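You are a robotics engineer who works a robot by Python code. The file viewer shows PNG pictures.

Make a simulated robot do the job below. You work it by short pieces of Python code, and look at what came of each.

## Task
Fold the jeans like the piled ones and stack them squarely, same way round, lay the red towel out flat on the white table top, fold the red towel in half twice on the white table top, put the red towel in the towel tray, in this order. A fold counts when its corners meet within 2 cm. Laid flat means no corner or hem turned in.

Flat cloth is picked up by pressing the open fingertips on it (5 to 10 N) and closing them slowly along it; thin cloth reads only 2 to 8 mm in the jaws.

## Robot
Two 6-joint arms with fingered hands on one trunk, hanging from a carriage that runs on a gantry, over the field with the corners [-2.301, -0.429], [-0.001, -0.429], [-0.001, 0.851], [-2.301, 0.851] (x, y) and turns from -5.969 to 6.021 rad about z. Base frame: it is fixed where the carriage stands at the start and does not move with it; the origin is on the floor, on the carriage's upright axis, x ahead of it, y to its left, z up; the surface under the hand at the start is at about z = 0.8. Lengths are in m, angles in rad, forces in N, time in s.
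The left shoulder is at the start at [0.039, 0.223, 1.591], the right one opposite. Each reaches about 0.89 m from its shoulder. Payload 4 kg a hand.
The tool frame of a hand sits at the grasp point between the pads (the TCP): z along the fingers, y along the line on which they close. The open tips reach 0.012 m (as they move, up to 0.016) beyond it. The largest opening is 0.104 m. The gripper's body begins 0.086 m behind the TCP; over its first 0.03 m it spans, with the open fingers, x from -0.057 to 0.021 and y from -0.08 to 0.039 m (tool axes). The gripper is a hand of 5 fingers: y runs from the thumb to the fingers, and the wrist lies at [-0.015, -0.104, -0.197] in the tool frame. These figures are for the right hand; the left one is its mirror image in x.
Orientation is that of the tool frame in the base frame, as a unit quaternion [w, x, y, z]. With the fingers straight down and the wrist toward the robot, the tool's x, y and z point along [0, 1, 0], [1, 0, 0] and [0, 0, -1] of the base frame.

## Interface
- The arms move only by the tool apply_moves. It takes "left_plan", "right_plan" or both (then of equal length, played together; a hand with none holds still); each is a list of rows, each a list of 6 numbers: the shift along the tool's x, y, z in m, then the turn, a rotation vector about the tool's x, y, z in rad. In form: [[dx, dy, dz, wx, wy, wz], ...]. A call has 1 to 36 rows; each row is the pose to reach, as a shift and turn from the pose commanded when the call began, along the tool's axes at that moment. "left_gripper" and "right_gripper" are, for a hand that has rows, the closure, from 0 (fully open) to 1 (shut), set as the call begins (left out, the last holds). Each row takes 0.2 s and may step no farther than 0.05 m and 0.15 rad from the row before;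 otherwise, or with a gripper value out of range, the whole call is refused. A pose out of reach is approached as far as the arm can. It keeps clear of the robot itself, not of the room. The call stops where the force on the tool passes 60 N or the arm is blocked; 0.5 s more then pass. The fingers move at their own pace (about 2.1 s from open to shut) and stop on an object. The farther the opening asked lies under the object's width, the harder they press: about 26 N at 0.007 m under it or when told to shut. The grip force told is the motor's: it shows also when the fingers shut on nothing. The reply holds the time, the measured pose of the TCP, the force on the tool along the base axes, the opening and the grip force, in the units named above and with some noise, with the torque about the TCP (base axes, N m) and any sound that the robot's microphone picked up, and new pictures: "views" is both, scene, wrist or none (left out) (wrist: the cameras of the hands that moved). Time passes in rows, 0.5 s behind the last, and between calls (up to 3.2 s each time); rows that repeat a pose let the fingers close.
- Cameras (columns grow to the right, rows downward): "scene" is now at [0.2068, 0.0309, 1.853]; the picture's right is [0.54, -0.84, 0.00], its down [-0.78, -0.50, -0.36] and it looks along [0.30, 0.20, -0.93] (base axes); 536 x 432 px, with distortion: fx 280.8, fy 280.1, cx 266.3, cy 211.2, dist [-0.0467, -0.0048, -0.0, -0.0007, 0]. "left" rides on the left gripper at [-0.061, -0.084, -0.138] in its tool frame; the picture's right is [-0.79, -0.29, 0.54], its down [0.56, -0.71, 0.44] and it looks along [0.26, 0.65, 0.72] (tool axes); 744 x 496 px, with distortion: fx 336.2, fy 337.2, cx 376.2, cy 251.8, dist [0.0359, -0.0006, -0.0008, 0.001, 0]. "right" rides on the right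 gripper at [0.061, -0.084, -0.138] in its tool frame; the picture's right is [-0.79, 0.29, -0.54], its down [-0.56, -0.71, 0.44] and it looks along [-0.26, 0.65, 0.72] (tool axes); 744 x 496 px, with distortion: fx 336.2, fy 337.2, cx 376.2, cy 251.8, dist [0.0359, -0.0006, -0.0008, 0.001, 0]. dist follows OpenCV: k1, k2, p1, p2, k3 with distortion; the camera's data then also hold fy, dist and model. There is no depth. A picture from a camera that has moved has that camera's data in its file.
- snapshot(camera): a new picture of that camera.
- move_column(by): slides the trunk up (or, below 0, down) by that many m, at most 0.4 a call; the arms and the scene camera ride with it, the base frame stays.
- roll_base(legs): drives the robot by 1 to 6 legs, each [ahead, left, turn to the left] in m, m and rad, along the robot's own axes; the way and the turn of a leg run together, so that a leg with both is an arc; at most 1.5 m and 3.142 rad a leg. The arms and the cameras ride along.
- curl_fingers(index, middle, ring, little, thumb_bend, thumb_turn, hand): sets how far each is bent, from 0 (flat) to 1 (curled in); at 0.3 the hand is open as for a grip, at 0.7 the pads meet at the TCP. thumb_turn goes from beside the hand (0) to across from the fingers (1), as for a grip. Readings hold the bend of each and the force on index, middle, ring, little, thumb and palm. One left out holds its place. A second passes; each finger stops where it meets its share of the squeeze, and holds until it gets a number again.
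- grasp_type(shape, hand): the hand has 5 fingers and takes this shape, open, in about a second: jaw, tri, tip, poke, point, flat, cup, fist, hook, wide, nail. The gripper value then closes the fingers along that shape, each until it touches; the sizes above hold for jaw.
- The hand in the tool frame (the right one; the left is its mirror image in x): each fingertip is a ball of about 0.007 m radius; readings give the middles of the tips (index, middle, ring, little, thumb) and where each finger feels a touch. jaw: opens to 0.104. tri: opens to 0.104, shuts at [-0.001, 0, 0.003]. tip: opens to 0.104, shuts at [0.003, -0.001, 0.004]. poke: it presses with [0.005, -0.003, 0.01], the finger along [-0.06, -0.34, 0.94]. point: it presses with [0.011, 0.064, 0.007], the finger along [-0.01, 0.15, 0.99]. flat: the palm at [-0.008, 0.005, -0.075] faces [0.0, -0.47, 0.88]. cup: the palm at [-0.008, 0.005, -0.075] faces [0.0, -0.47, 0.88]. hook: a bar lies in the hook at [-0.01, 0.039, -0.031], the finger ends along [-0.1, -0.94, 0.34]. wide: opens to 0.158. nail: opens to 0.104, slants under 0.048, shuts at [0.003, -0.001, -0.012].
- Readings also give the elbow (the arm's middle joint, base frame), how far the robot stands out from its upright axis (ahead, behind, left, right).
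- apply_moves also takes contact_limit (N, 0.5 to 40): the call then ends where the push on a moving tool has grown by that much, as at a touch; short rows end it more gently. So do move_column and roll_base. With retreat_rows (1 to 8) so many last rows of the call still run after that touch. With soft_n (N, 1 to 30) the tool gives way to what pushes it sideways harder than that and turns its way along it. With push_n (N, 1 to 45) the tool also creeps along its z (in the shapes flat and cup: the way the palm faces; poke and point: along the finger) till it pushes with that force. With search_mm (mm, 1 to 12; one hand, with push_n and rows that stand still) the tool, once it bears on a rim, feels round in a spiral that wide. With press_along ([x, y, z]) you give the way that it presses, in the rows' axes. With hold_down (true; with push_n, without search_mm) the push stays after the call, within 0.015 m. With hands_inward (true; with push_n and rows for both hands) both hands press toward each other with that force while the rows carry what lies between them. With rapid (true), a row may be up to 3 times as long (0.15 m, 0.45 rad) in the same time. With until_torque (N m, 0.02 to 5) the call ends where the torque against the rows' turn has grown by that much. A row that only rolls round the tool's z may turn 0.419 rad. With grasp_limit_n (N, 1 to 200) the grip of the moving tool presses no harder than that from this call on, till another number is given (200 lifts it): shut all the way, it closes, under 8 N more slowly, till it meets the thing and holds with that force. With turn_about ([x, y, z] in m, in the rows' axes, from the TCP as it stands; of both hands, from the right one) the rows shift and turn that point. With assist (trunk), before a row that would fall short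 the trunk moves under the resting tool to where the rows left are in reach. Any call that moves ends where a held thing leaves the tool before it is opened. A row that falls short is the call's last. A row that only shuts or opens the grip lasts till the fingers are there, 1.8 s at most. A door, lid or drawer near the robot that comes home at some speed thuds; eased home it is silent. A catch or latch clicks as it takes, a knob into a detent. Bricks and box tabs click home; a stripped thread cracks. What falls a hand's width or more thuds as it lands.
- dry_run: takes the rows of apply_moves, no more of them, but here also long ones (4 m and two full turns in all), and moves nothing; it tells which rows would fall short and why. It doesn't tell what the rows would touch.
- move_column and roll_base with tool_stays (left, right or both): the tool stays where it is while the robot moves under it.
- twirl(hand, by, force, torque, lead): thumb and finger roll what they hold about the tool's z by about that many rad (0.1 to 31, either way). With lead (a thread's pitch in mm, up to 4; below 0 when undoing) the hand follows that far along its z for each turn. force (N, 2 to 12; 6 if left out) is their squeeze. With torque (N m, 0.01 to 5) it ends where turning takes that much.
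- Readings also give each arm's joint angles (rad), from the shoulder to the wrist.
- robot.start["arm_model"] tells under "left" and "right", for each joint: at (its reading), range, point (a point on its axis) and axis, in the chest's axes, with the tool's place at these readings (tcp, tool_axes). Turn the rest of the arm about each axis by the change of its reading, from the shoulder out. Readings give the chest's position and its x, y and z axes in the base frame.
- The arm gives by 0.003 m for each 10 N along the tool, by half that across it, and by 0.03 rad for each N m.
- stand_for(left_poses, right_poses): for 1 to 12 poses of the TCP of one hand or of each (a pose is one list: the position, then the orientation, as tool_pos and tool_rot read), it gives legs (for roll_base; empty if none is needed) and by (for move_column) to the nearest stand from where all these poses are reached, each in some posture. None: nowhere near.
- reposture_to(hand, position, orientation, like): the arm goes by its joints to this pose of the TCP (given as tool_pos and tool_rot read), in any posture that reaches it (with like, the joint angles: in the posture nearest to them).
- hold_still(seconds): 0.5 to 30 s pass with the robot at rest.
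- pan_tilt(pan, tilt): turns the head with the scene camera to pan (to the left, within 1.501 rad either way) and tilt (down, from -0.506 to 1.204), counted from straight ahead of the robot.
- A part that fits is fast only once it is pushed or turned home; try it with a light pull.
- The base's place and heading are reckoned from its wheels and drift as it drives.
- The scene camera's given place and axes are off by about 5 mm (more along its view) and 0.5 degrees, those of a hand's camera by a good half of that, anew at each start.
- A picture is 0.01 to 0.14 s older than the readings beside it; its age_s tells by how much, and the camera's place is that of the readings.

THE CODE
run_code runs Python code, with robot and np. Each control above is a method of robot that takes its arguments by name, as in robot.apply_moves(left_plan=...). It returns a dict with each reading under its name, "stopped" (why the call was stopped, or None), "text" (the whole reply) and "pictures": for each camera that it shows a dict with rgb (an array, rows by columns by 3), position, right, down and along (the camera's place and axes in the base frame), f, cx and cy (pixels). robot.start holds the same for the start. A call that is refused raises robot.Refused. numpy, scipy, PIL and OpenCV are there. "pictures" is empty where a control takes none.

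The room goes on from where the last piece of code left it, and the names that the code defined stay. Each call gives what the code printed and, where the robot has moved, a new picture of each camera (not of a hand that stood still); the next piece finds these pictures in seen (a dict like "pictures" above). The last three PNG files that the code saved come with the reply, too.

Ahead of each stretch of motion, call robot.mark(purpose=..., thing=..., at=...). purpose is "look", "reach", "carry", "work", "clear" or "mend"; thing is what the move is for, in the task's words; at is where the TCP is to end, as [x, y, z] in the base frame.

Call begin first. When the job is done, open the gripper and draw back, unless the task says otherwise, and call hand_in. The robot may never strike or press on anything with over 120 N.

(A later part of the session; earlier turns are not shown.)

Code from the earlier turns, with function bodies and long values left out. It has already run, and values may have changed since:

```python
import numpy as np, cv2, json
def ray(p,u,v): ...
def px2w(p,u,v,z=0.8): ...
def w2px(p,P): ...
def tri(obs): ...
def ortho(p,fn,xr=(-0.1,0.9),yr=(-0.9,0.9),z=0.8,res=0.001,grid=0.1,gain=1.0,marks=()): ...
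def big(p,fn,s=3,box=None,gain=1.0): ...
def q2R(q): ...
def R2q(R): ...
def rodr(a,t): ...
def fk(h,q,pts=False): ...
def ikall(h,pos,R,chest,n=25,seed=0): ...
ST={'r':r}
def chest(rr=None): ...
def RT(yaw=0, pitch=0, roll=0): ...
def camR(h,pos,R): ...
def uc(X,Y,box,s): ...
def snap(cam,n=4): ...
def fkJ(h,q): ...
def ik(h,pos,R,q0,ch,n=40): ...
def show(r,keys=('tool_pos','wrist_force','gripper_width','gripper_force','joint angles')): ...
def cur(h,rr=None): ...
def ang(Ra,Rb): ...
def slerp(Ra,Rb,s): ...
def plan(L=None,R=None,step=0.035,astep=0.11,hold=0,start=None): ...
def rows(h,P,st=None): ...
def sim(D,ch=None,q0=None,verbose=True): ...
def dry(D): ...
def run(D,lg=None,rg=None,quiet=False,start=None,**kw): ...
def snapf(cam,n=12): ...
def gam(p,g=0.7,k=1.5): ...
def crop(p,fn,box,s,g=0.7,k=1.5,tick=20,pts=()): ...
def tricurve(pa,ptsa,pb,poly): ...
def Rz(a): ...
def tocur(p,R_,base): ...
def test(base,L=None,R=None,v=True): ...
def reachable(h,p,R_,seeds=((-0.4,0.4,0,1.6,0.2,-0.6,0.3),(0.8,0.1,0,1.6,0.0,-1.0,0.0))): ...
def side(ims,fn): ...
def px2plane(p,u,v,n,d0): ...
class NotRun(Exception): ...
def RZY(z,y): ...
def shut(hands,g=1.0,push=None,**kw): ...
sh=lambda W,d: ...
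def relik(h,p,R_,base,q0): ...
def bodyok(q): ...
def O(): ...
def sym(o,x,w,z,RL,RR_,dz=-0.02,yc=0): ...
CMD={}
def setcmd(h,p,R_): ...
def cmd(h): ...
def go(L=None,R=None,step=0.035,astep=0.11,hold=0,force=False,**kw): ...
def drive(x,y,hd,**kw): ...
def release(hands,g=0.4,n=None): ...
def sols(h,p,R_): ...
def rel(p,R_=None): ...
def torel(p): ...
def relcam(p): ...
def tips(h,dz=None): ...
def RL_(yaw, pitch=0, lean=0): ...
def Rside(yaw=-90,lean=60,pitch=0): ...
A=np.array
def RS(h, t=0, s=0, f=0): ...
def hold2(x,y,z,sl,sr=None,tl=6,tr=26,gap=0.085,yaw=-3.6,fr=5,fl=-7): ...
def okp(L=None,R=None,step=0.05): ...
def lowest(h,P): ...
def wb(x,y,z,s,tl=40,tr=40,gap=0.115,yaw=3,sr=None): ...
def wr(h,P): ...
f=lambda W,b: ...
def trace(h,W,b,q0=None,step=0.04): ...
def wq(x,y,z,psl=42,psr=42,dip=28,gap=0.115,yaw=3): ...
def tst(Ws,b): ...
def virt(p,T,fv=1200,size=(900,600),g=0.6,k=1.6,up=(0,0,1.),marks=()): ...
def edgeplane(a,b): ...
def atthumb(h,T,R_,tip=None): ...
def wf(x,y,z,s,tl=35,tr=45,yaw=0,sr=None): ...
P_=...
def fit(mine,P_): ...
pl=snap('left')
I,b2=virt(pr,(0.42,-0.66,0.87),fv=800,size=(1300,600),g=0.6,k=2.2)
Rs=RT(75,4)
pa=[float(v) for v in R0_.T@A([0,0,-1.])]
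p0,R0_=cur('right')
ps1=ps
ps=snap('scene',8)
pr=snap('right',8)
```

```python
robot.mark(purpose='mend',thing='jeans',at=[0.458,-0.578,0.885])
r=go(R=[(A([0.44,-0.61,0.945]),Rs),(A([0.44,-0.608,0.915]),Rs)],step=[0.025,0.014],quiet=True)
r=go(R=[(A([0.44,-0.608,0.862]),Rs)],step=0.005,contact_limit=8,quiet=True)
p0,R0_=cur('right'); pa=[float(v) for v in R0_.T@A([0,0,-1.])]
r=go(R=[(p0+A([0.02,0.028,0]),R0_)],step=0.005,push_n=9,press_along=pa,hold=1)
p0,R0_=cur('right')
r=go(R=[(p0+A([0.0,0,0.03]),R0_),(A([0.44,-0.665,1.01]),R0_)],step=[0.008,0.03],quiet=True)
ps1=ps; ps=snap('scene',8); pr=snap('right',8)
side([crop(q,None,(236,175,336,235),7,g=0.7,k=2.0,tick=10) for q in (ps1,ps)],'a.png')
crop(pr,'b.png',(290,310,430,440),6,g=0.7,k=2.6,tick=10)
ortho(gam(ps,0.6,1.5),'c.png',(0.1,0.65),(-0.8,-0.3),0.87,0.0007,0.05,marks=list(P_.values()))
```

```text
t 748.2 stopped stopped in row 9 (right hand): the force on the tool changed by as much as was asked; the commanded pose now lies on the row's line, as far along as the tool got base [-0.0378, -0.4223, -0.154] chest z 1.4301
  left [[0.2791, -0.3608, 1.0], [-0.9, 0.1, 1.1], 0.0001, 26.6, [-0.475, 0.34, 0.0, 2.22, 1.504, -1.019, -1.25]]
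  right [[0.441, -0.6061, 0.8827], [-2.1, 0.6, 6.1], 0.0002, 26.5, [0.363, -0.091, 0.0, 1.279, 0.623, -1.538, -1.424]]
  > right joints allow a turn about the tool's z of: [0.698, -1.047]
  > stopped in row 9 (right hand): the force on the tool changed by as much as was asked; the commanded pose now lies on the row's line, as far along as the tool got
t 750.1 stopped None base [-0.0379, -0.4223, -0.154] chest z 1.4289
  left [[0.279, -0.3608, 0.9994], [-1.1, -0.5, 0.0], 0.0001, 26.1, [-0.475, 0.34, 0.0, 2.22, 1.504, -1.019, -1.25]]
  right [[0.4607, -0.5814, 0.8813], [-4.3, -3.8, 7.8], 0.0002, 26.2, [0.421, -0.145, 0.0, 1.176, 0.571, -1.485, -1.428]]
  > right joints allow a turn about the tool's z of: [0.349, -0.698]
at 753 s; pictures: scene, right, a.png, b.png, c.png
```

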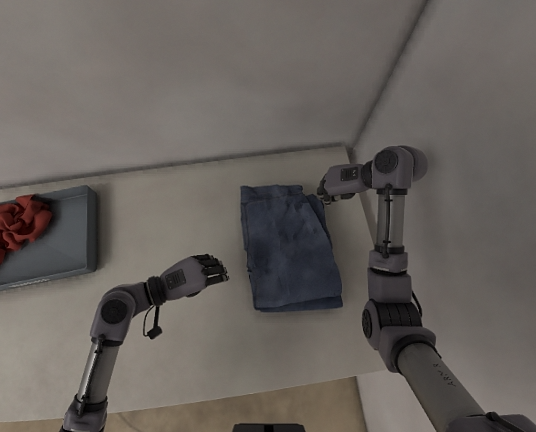

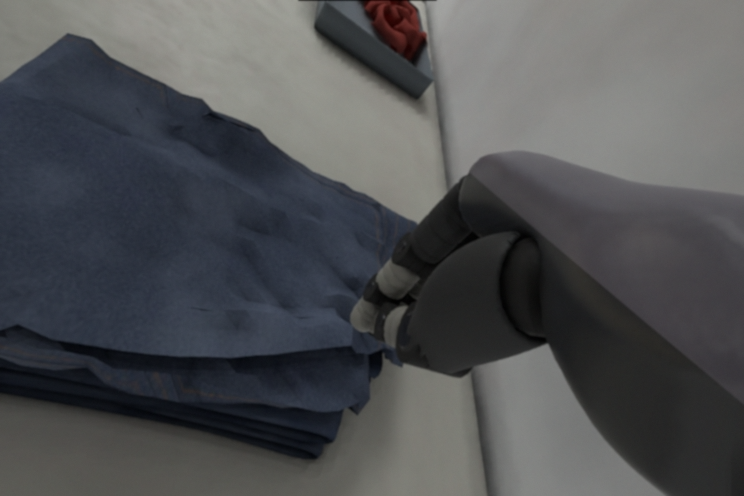

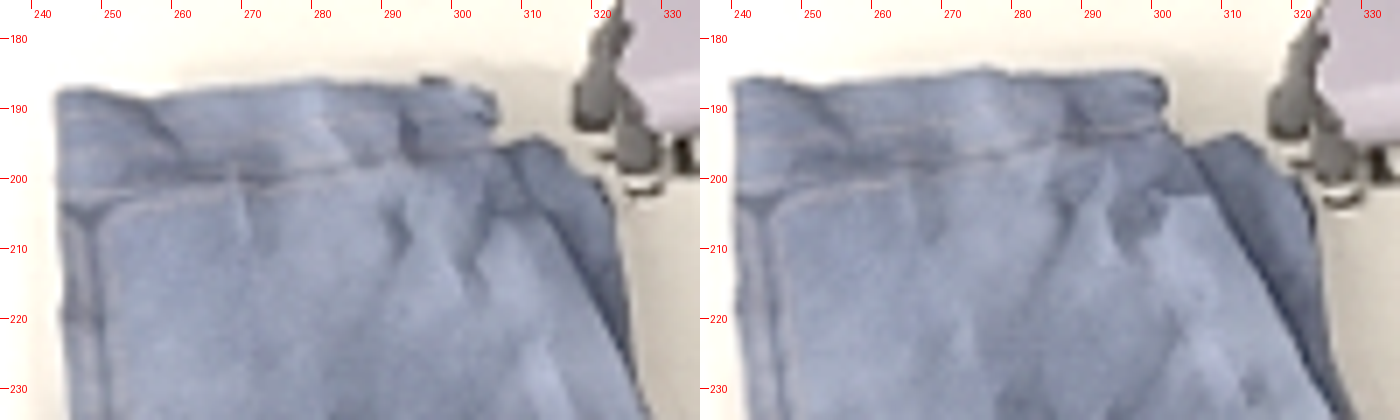

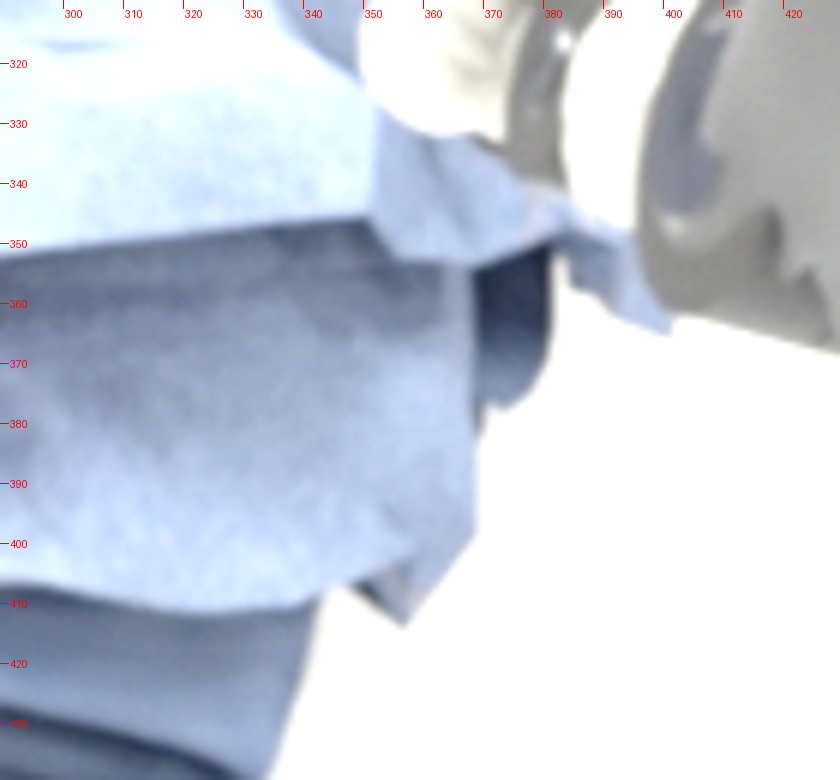

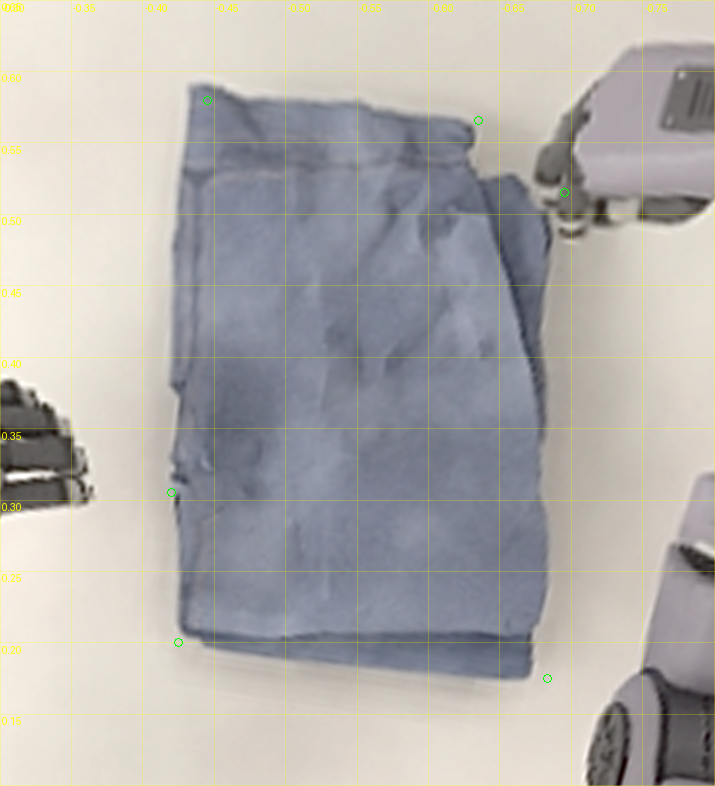

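```python
robot.mark(purpose='reach',thing='red towel',at=[0.33,0.38,1.05])
r=drive(-0.03,0.22,0.0); show(r)
ps=snap('scene',8); pl=snap('left'); pr=snap('right')
crop(ps,'a.png',(0,0,536,432),2,tick=40)
ortho(gam(ps,0.7,1.6),'c.png',(0.3,0.75),(0.0,0.6),0.83,0.0005,0.05)
side([crop(pl,None,(0,0,744,496),1,tick=50),crop(pr,None,(0,0,744,496),1,tick=50)],'b.png')
```

```text
t 756.8 stopped None base [-0.0324, 0.2244, -0.001] chest z 1.4302
  left [[0.2743, 0.3354, 1.0007], [-0.5, 0.7, 0.1], 0.0001, 25.5, [-0.475, 0.34, 0.0, 2.22, 1.506, -1.019, -1.25]]
  right [[0.477, 0.0595, 1.0052], [0.7, -0.8, 0.6], 0.0002, 26.0, [0.398, 0.044, 0.0, 1.63, 0.785, -1.841, -1.185]]
at 757 s; pictures: scene, right, left, a.png, c.png, b.png
```

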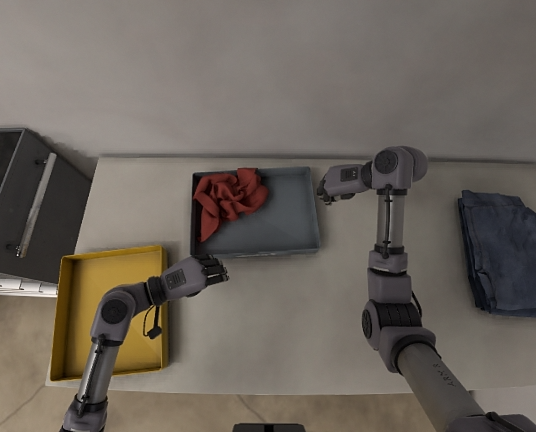

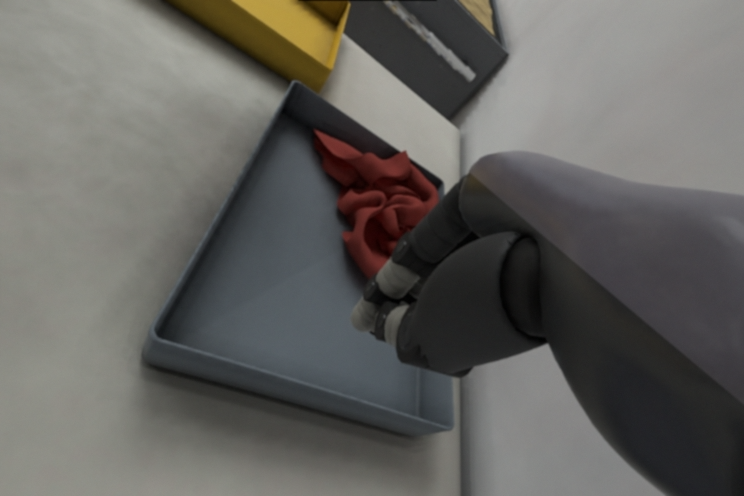

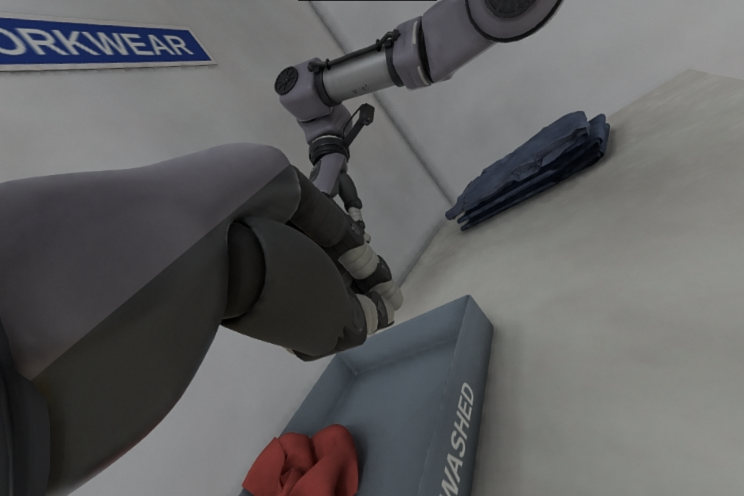

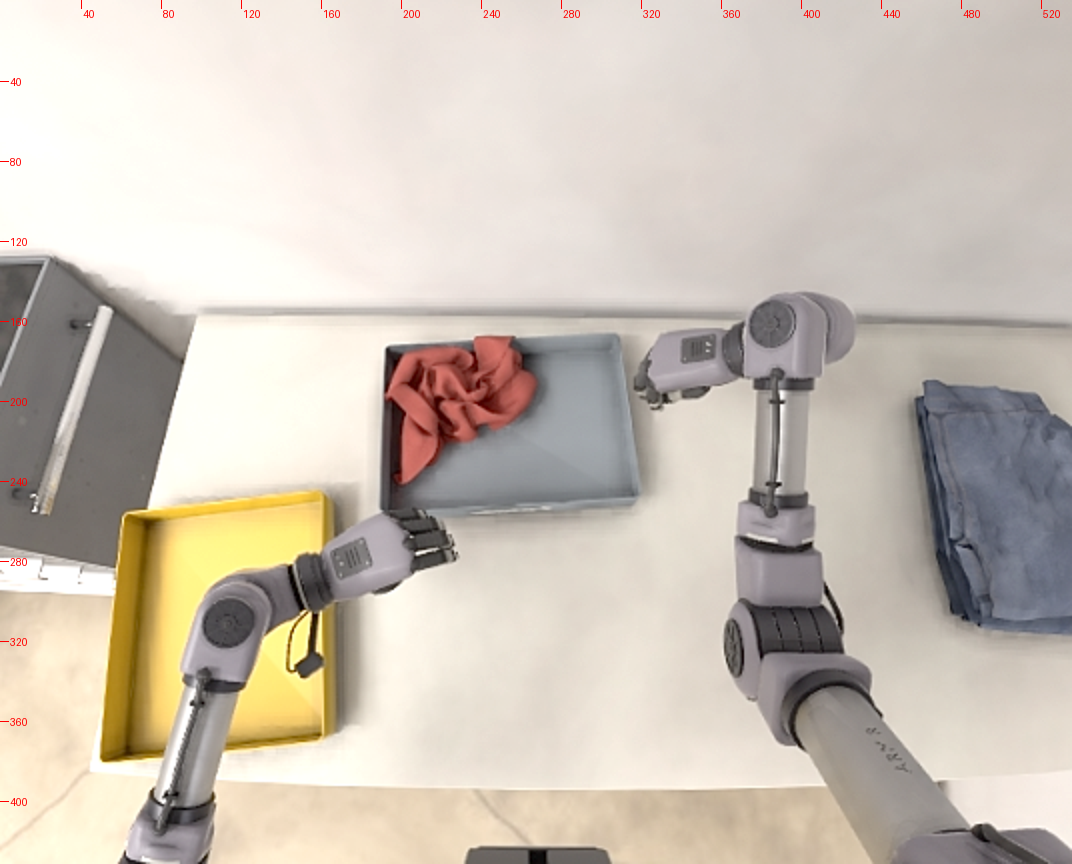

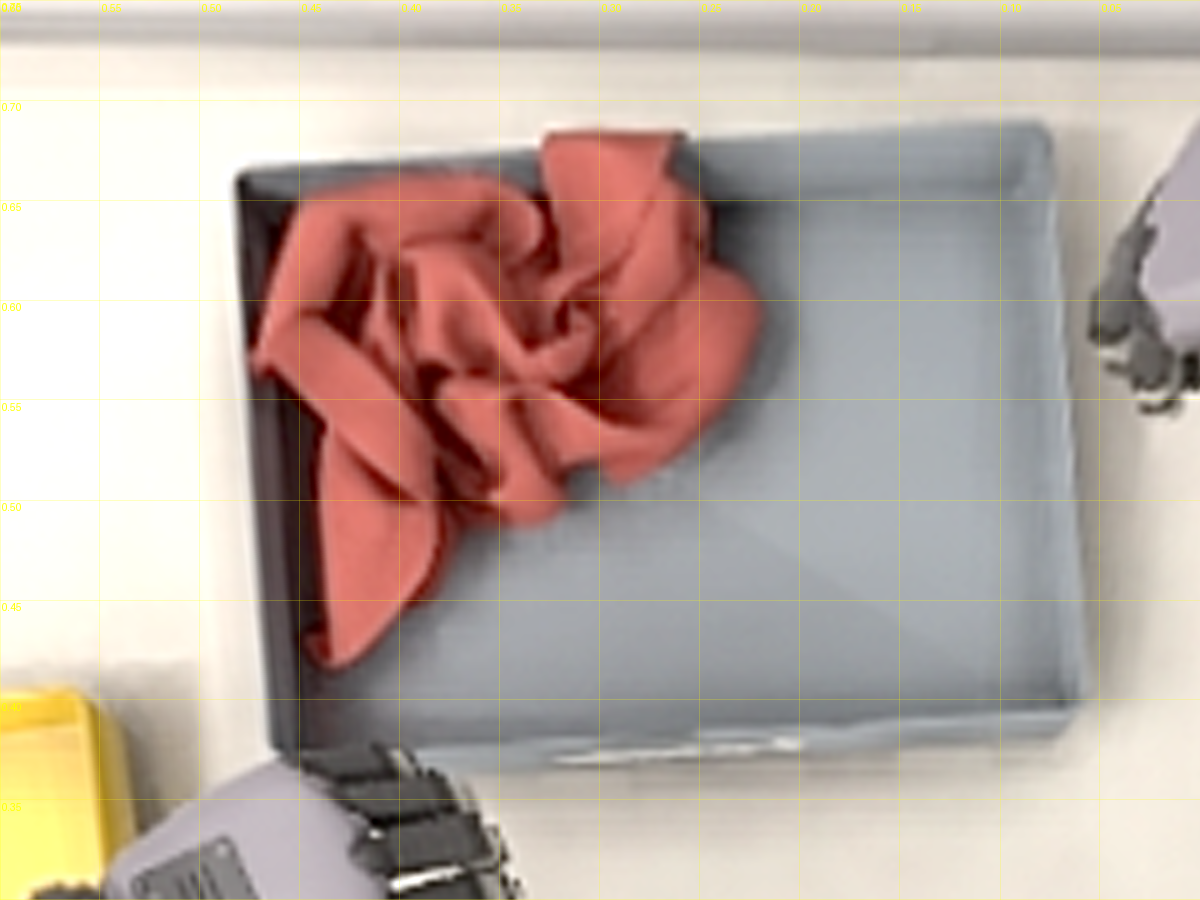

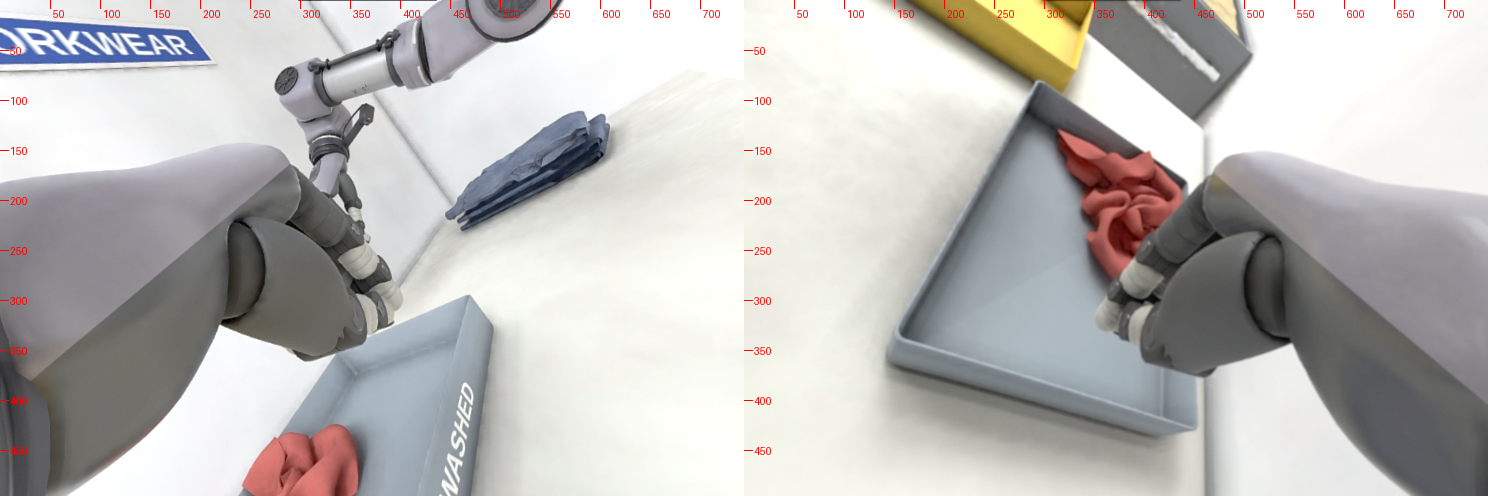

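```python
pr=snap('right',8); pl=snap('left',8)
I,b1=virt(pr,(0.54,0.36,0.84),fv=1500,size=(1100,700),g=0.8,k=2.0); I.save('a.png')
I,b2=virt(pl,(0.60,0.28,0.84),fv=1600,size=(900,600),g=0.8,k=2.4); I.save('b.png')
crop(ps,'c.png',(185,160,280,250),10,g=0.8,k=2.0,tick=10)
```

```text
at 760 s; pictures: a.png, b.png, c.png
```

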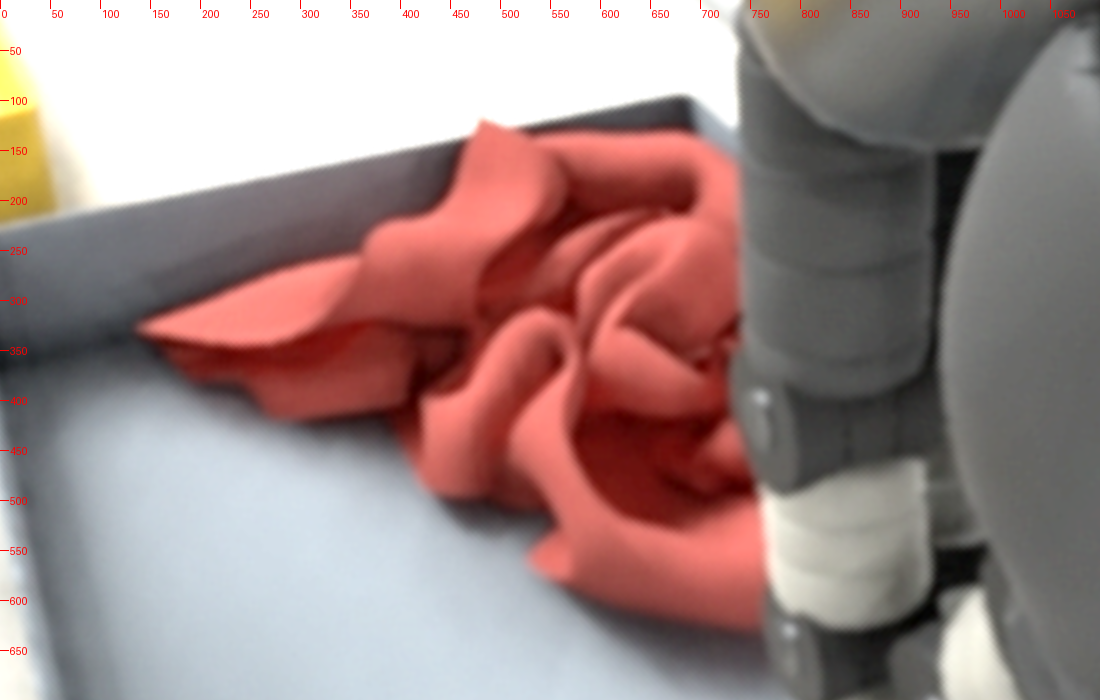

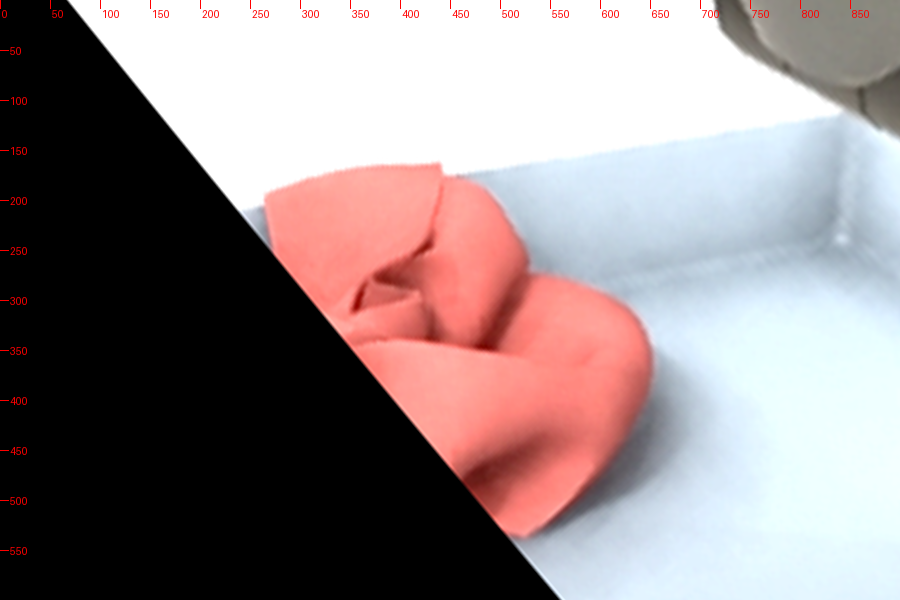

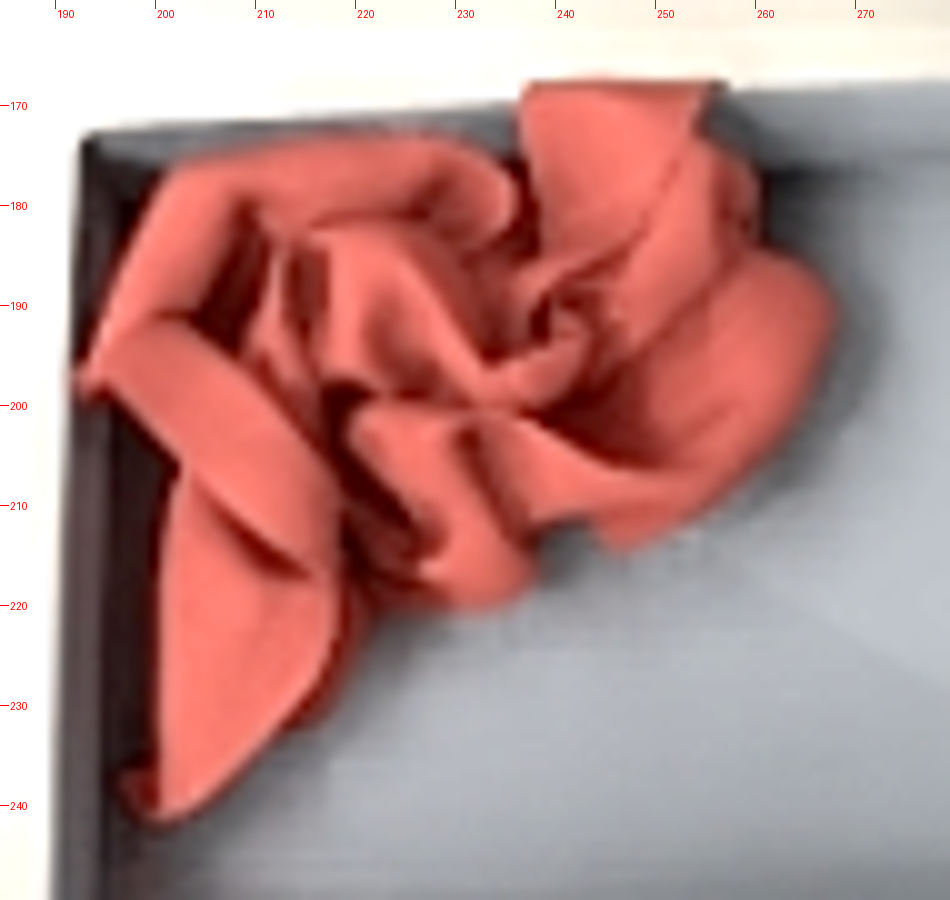

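```python
print('near tip',tri([(ps,200.5,241.7),b1(137,328)]))
print('left peak',tri([(ps,192.3,198),b1(482,122)]))
print('far corner',tri([(ps,256,168),b2(440,163)]),'far other',tri([(ps,237,168.3),b2(266,194)]))
print('lobe tip',tri([(ps,246.5,214.3),b1(530,560)]),tri([(ps,246.5,214.3),b2(520,537)]))
print('tray near-left rim',tri([(ps,190.5,255.5),(pr,294,81)]),'near-right rim',tri([(ps,318.5,248),(pr,152,331)]),'far-left',tri([(ps,192.5,173),b1(683,96)]))
for z in (0.82,0.835,0.85): print(z,[px2w(ps,u,v,z).round(3) for u,v in((200.5,241.7),(216,226),(218,212),(200.5,215),(208,226))],[px2w(*b1(u,v),z).round(3) for u,v in((270,345),(345,295))])
```

```text
near tip (array([0.413, 0.433, 0.832]), [0.003071983795110633, 0.003071983795110768])
left peak (array([0.548, 0.461, 0.875]), [0.00010813525028109619, 0.00010813525028105704])
far corner (array([0.663, 0.26 , 0.864]), [0.00015179055427291168, 0.00015179055427284047]) far other (array([0.663, 0.324, 0.861]), [0.00044227304572767807, 0.0004422730457275409])
lobe tip (array([0.512, 0.291, 0.816]), [0.00222018623962934, 0.002220186239629522]) (array([0.519, 0.291, 0.801]), [0.0015981404322623625, 0.0015981404322623469])
tray near-left rim (array([0.36 , 0.45 , 0.867]), [0.003992614510988078, 0.00399261451098809]) near-right rim (array([0.387, 0.067, 0.86 ]), [0.0013134865272604406, 0.0013134865272603675]) far-left (array([0.638, 0.471, 0.868]), [0.0036805834802013824, 0.0036805834802011174])
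0.82 [array([0.419, 0.436, 0.82 ]), array([0.472, 0.39 , 0.82 ]), array([0.521, 0.386, 0.82 ]), array([0.51 , 0.444, 0.82 ]), array([0.472, 0.416, 0.82 ])] [array([0.454, 0.422, 0.82 ]), array([0.487, 0.445, 0.82 ])]
0.835 [array([0.415, 0.433, 0.835]), array([0.467, 0.387, 0.835]), array([0.515, 0.383, 0.835]), array([0.505, 0.44 , 0.835]), array([0.467, 0.413, 0.835])] [array([0.452, 0.401, 0.835]), array([0.483, 0.422, 0.835])]
0.85 [array([0.411, 0.429, 0.85 ]), array([0.462, 0.384, 0.85 ]), array([0.509, 0.381, 0.85 ]), array([0.499, 0.436, 0.85 ]), array([0.462, 0.409, 0.85 ])] [array([0.45 , 0.379, 0.85 ]), array([0.479, 0.4  , 0.85 ])]
at 760 s; pictures: none, as the robot has not moved
```

```python
robot.mark(purpose='reach',thing='red towel',at=[0.44,0.39,0.93])
r=drive(-0.035,0.27,np.radians(22))
Rt=RT(100,25)
print(cur('right')[0].round(3),okp(R=[(A([0.445,0.385,0.93]),Rt),(A([0.445,0.405,0.82]),Rt)])[:150])
r=go(R=[(A([0.455,0.375,0.925]),Rt)],step=0.025,rg=0.35,hold=2)
ps=snap('scene',6); pr=snap('right',8)
crop(pr,'a.png',(100,0,600,496),2,g=0.8,k=2.0,tick=25)
I,b1=virt(pr,(0.46,0.42,0.83),fv=1300,size=(1100,700),g=0.8,k=2.0); I.save('b.png')
```

```text
[0.499 0.307 1.005] every row is in reach
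t 763.3 stopped None base [-0.0342, 0.2706, 0.38] chest z 1.4305
  left [[0.2082, 0.4869, 0.9996], [0.7, 0.0, 0.9], 0.0001, 25.9, [-0.475, 0.34, 0.0, 2.22, 1.504, -1.019, -1.25]]
  right [[0.4534, 0.3786, 0.9208], [0.9, -0.1, 0.0], 0.0673, 0.0, [0.244, 0.019, 0.0, 1.44, 1.079, -1.442, -1.367]]
  > right joints allow a turn about the tool's z of: [0.873, -1.396]
at 763 s; pictures: scene, right, left, a.png, b.png
```

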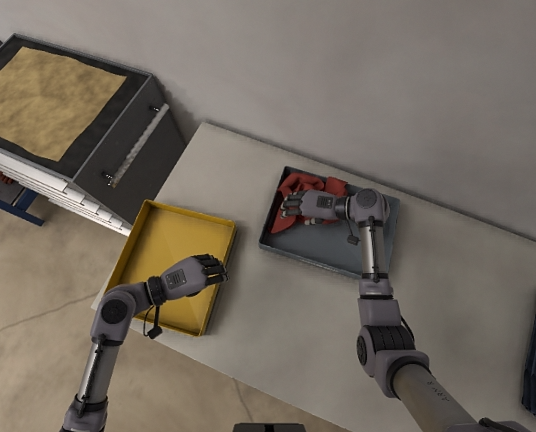

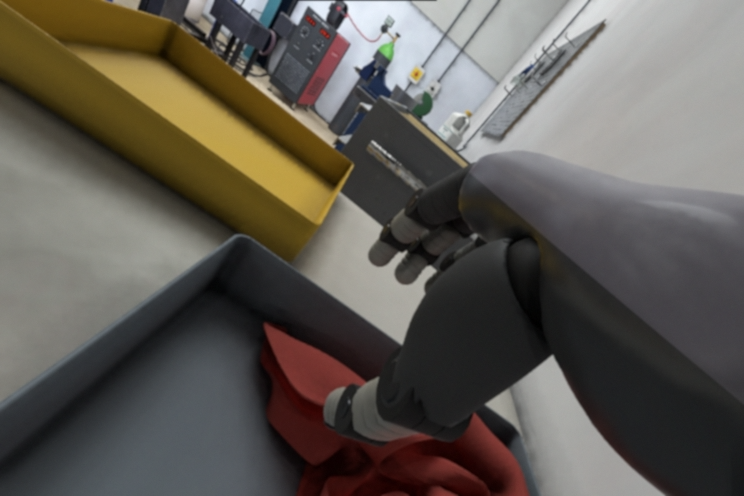

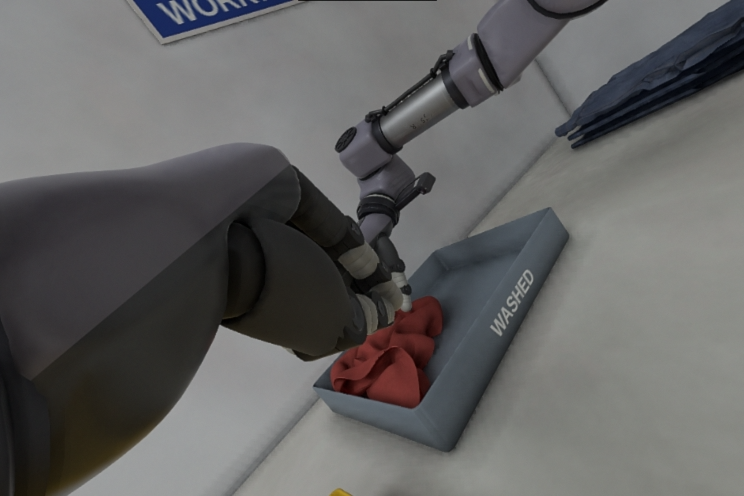

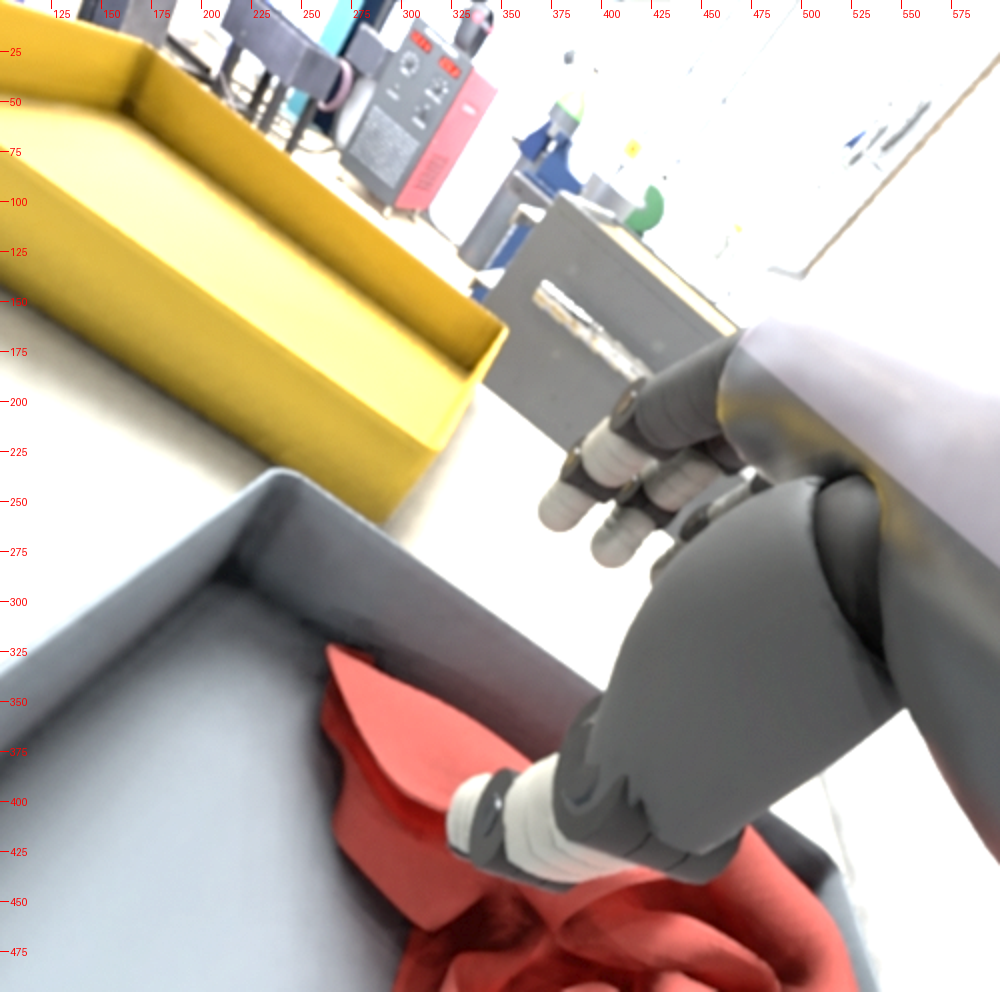

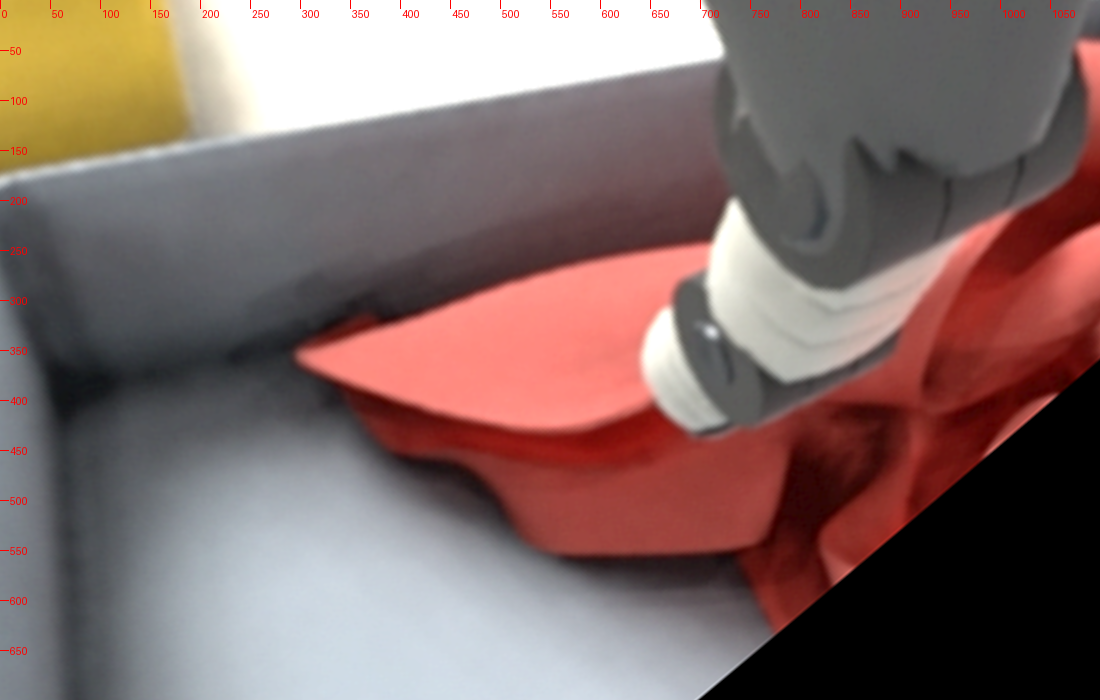

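```python
pl=snap('left',8)
I,b2=virt(pl,(0.47,0.42,0.84),fv=2400,size=(1000,650),g=0.8,k=2.4); I.save('a.png')
crop(ps,'b.png',(262,165,342,245),10,g=0.8,k=2.0,tick=10)
print('tip',tri([b1(296,355),(ps,271,233)]))
print('low lobe',px2w(*b1(545,553),0.808).round(3),px2w(*b1(755,545),0.808).round(3),px2w(*b1(385,452),0.808).round(3))
for z in (0.83,0.84,0.85): print(z,[px2w(*b1(u,v),z).round(3) for u,v in((296,355),(430,405),(550,430),(645,410),(500,280),(700,243))])
print(pr['position'],np.round(tips('right'),3))
```

```text
tip (array([0.412, 0.435, 0.827]), [0.0021479353440784048, 0.0021479353440785063])
low lobe [0.451 0.387 0.808] [0.492 0.38  0.808] [0.425 0.42  0.808]
0.83 [array([0.41, 0.43, 0.83]), array([0.434, 0.41 , 0.83 ]), array([0.455, 0.398, 0.83 ]), array([0.474, 0.4  , 0.83 ]), array([0.455, 0.444, 0.83 ]), array([0.5  , 0.446, 0.83 ])]
0.84 [array([0.411, 0.419, 0.84 ]), array([0.433, 0.4  , 0.84 ]), array([0.453, 0.389, 0.84 ]), array([0.471, 0.39 , 0.84 ]), array([0.452, 0.432, 0.84 ]), array([0.495, 0.434, 0.84 ])]
0.85 [array([0.411, 0.408, 0.85 ]), array([0.432, 0.39 , 0.85 ]), array([0.451, 0.38 , 0.85 ]), array([0.468, 0.381, 0.85 ]), array([0.45, 0.42, 0.85]), array([0.491, 0.422, 0.85 ])]
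[0.417 0.234 1.009] [[0.438 0.415 0.935]
 [0.457 0.419 0.934]
 [0.476 0.42  0.938]
 [0.5   0.419 0.948]
 [0.46  0.342 0.9  ]]
at 763 s; pictures: a.png, b.png
```

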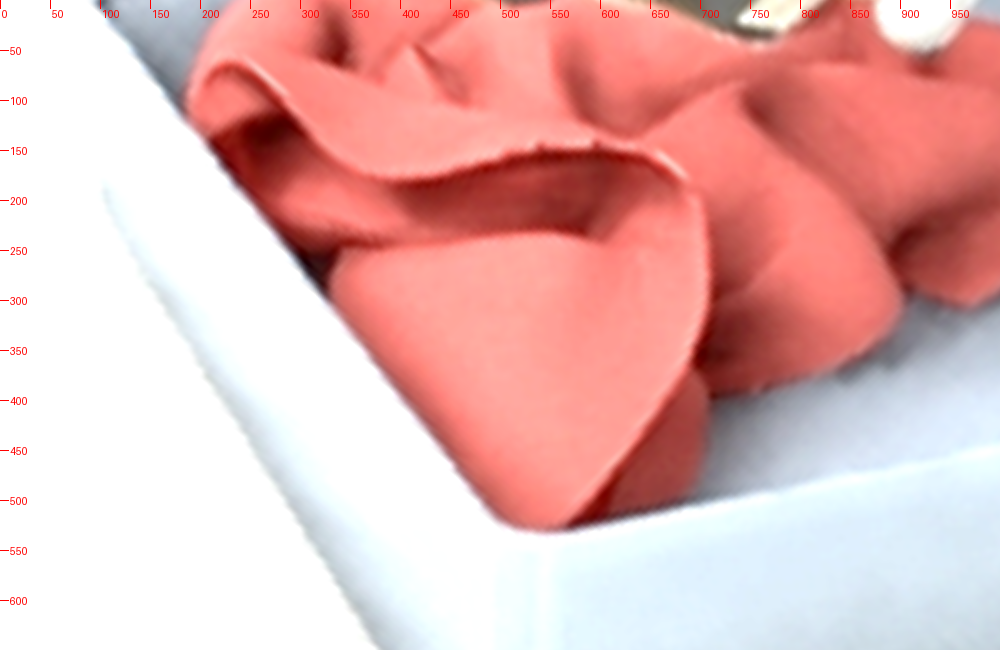

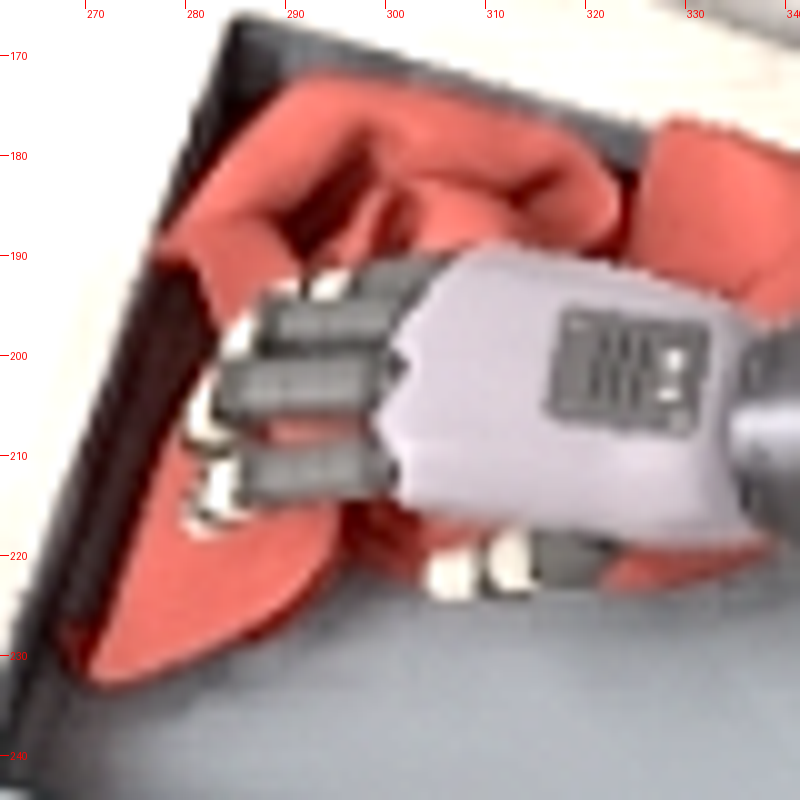

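```python
Rt=RT(97,30)
robot.mark(purpose='reach',thing='red towel',at=[0.443,0.422,0.833])
r=go(R=[(A([0.443,0.398,0.875]),Rt),(A([0.443,0.400,0.836]),Rt)],step=[0.018,0.009],rg=0.53,hold=1,quiet=True)
print(r['right_wrist_force'],np.round(tips('right'),3))
pr=snap('right',4); pl=snap('left',4)
crop(pr,'a.png',(180,150,560,496),2.4,g=0.8,k=2.0,tick=25)
I,b2=virt(pl,(0.45,0.42,0.84),fv=2000,size=(900,600),g=0.8,k=2.4); I.save('b.png')
```

```text
[0.2, -0.7, 2.7] [[0.43  0.43  0.844]
 [0.448 0.431 0.843]
 [0.467 0.432 0.848]
 [0.489 0.429 0.858]
 [0.444 0.375 0.814]]
at 765 s; pictures: scene, right, a.png, b.png
```

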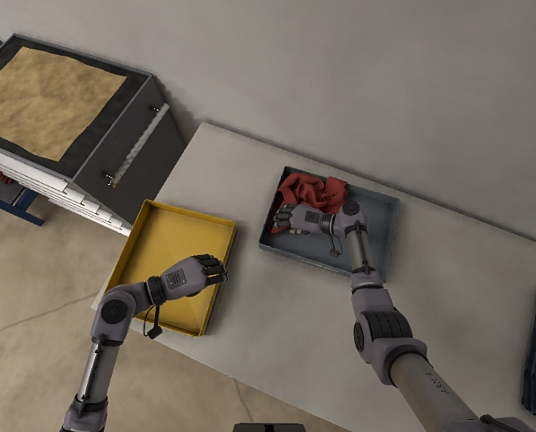

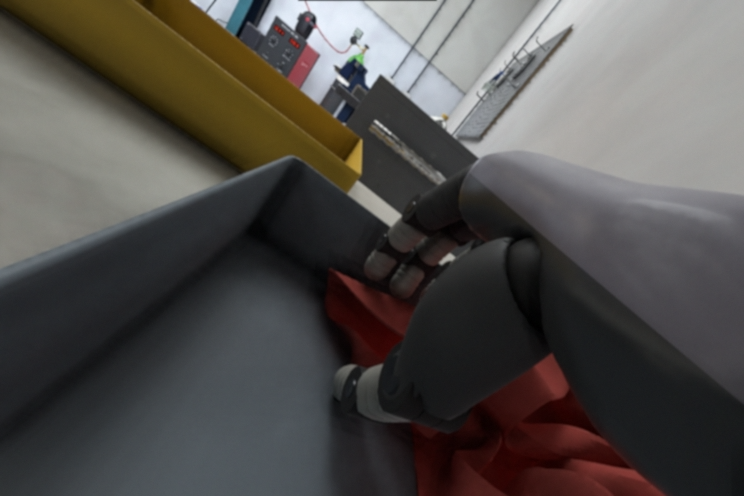

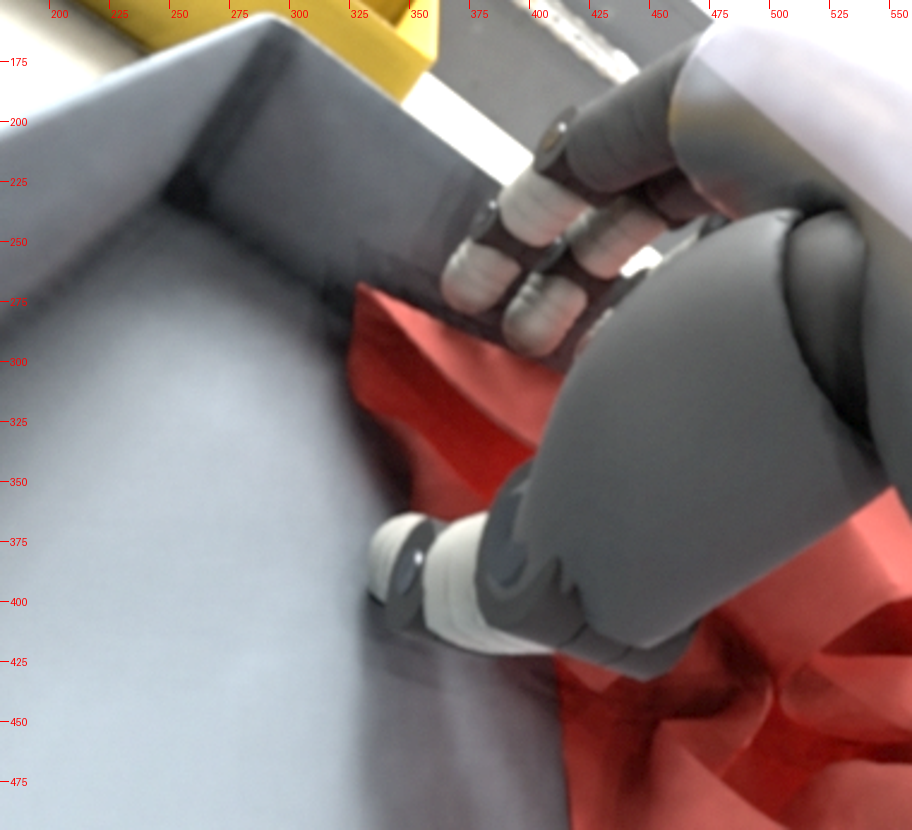

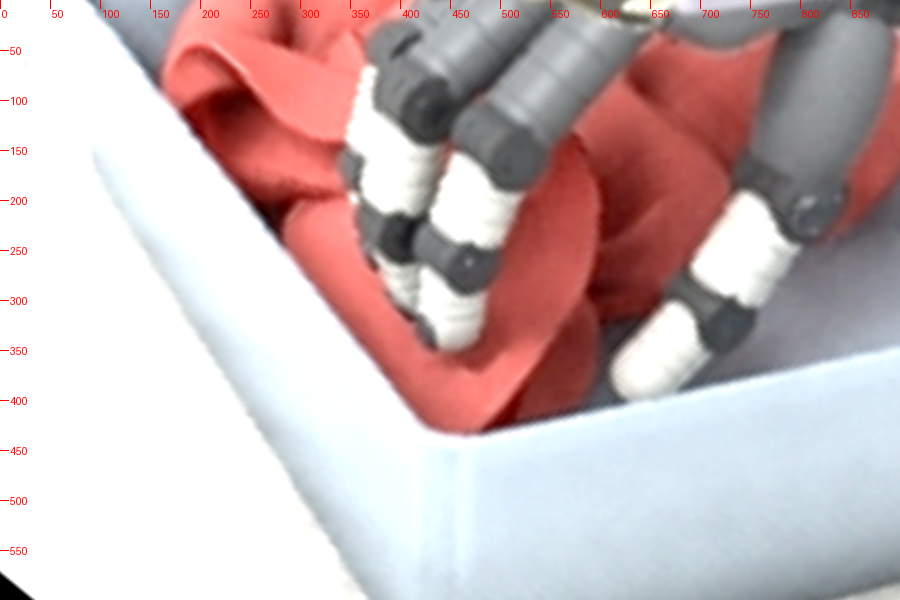

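```python
p0,R0_=cur('right'); CMD.clear()
r=go(R=[(A([0.443,0.409,0.839]),R0_),(A([0.443,0.422,0.832]),R0_)],step=0.004,hold=3,rg=1.0,quiet=True)
print(r['right_gripper_width'],r['right_gripper_force'],r['right_wrist_force'])
if r['right_gripper_force']<15: r=robot.hold_still(seconds=0.5); ST['r']=r
robot.mark(purpose='carry',thing='red towel',at=[0.44,0.39,0.95])
r=go(R=[(A([0.447,0.412,0.87]),R0_),(A([0.455,0.385,0.97]),R0_)],step=[0.015,0.025],hold=1)
ps=snap('scene',4); pr=snap('right',4); pl=snap('left',4)
crop(pr,'a.png',(180,150,560,496),2.4,g=0.8,k=2.0,tick=25)
I,b2=virt(pl,(0.47,0.39,0.91),fv=1100,size=(900,700),g=0.8,k=2.4); I.save('b.png')
```

```text
0.0001 26.4 [-0.2, -0.4, 0.2]
t 770.3 stopped None base [-0.0343, 0.2706, 0.38] chest z 1.4305
  left [[0.2083, 0.4868, 0.9997], [-0.6, -0.9, 0.3], 0.0001, 26.3, [-0.475, 0.34, 0.0, 2.22, 1.504, -1.019, -1.25]]
  right [[0.455, 0.3841, 0.9688], [0.9, -0.2, 0.2], 0.0001, 26.4, [0.209, 0.037, 0.0, 1.599, 1.152, -1.431, -1.243]]
  > right joints allow a turn about the tool's z of: [0.873, -1.047]
at 771 s; pictures: scene, right, a.png, b.png
```

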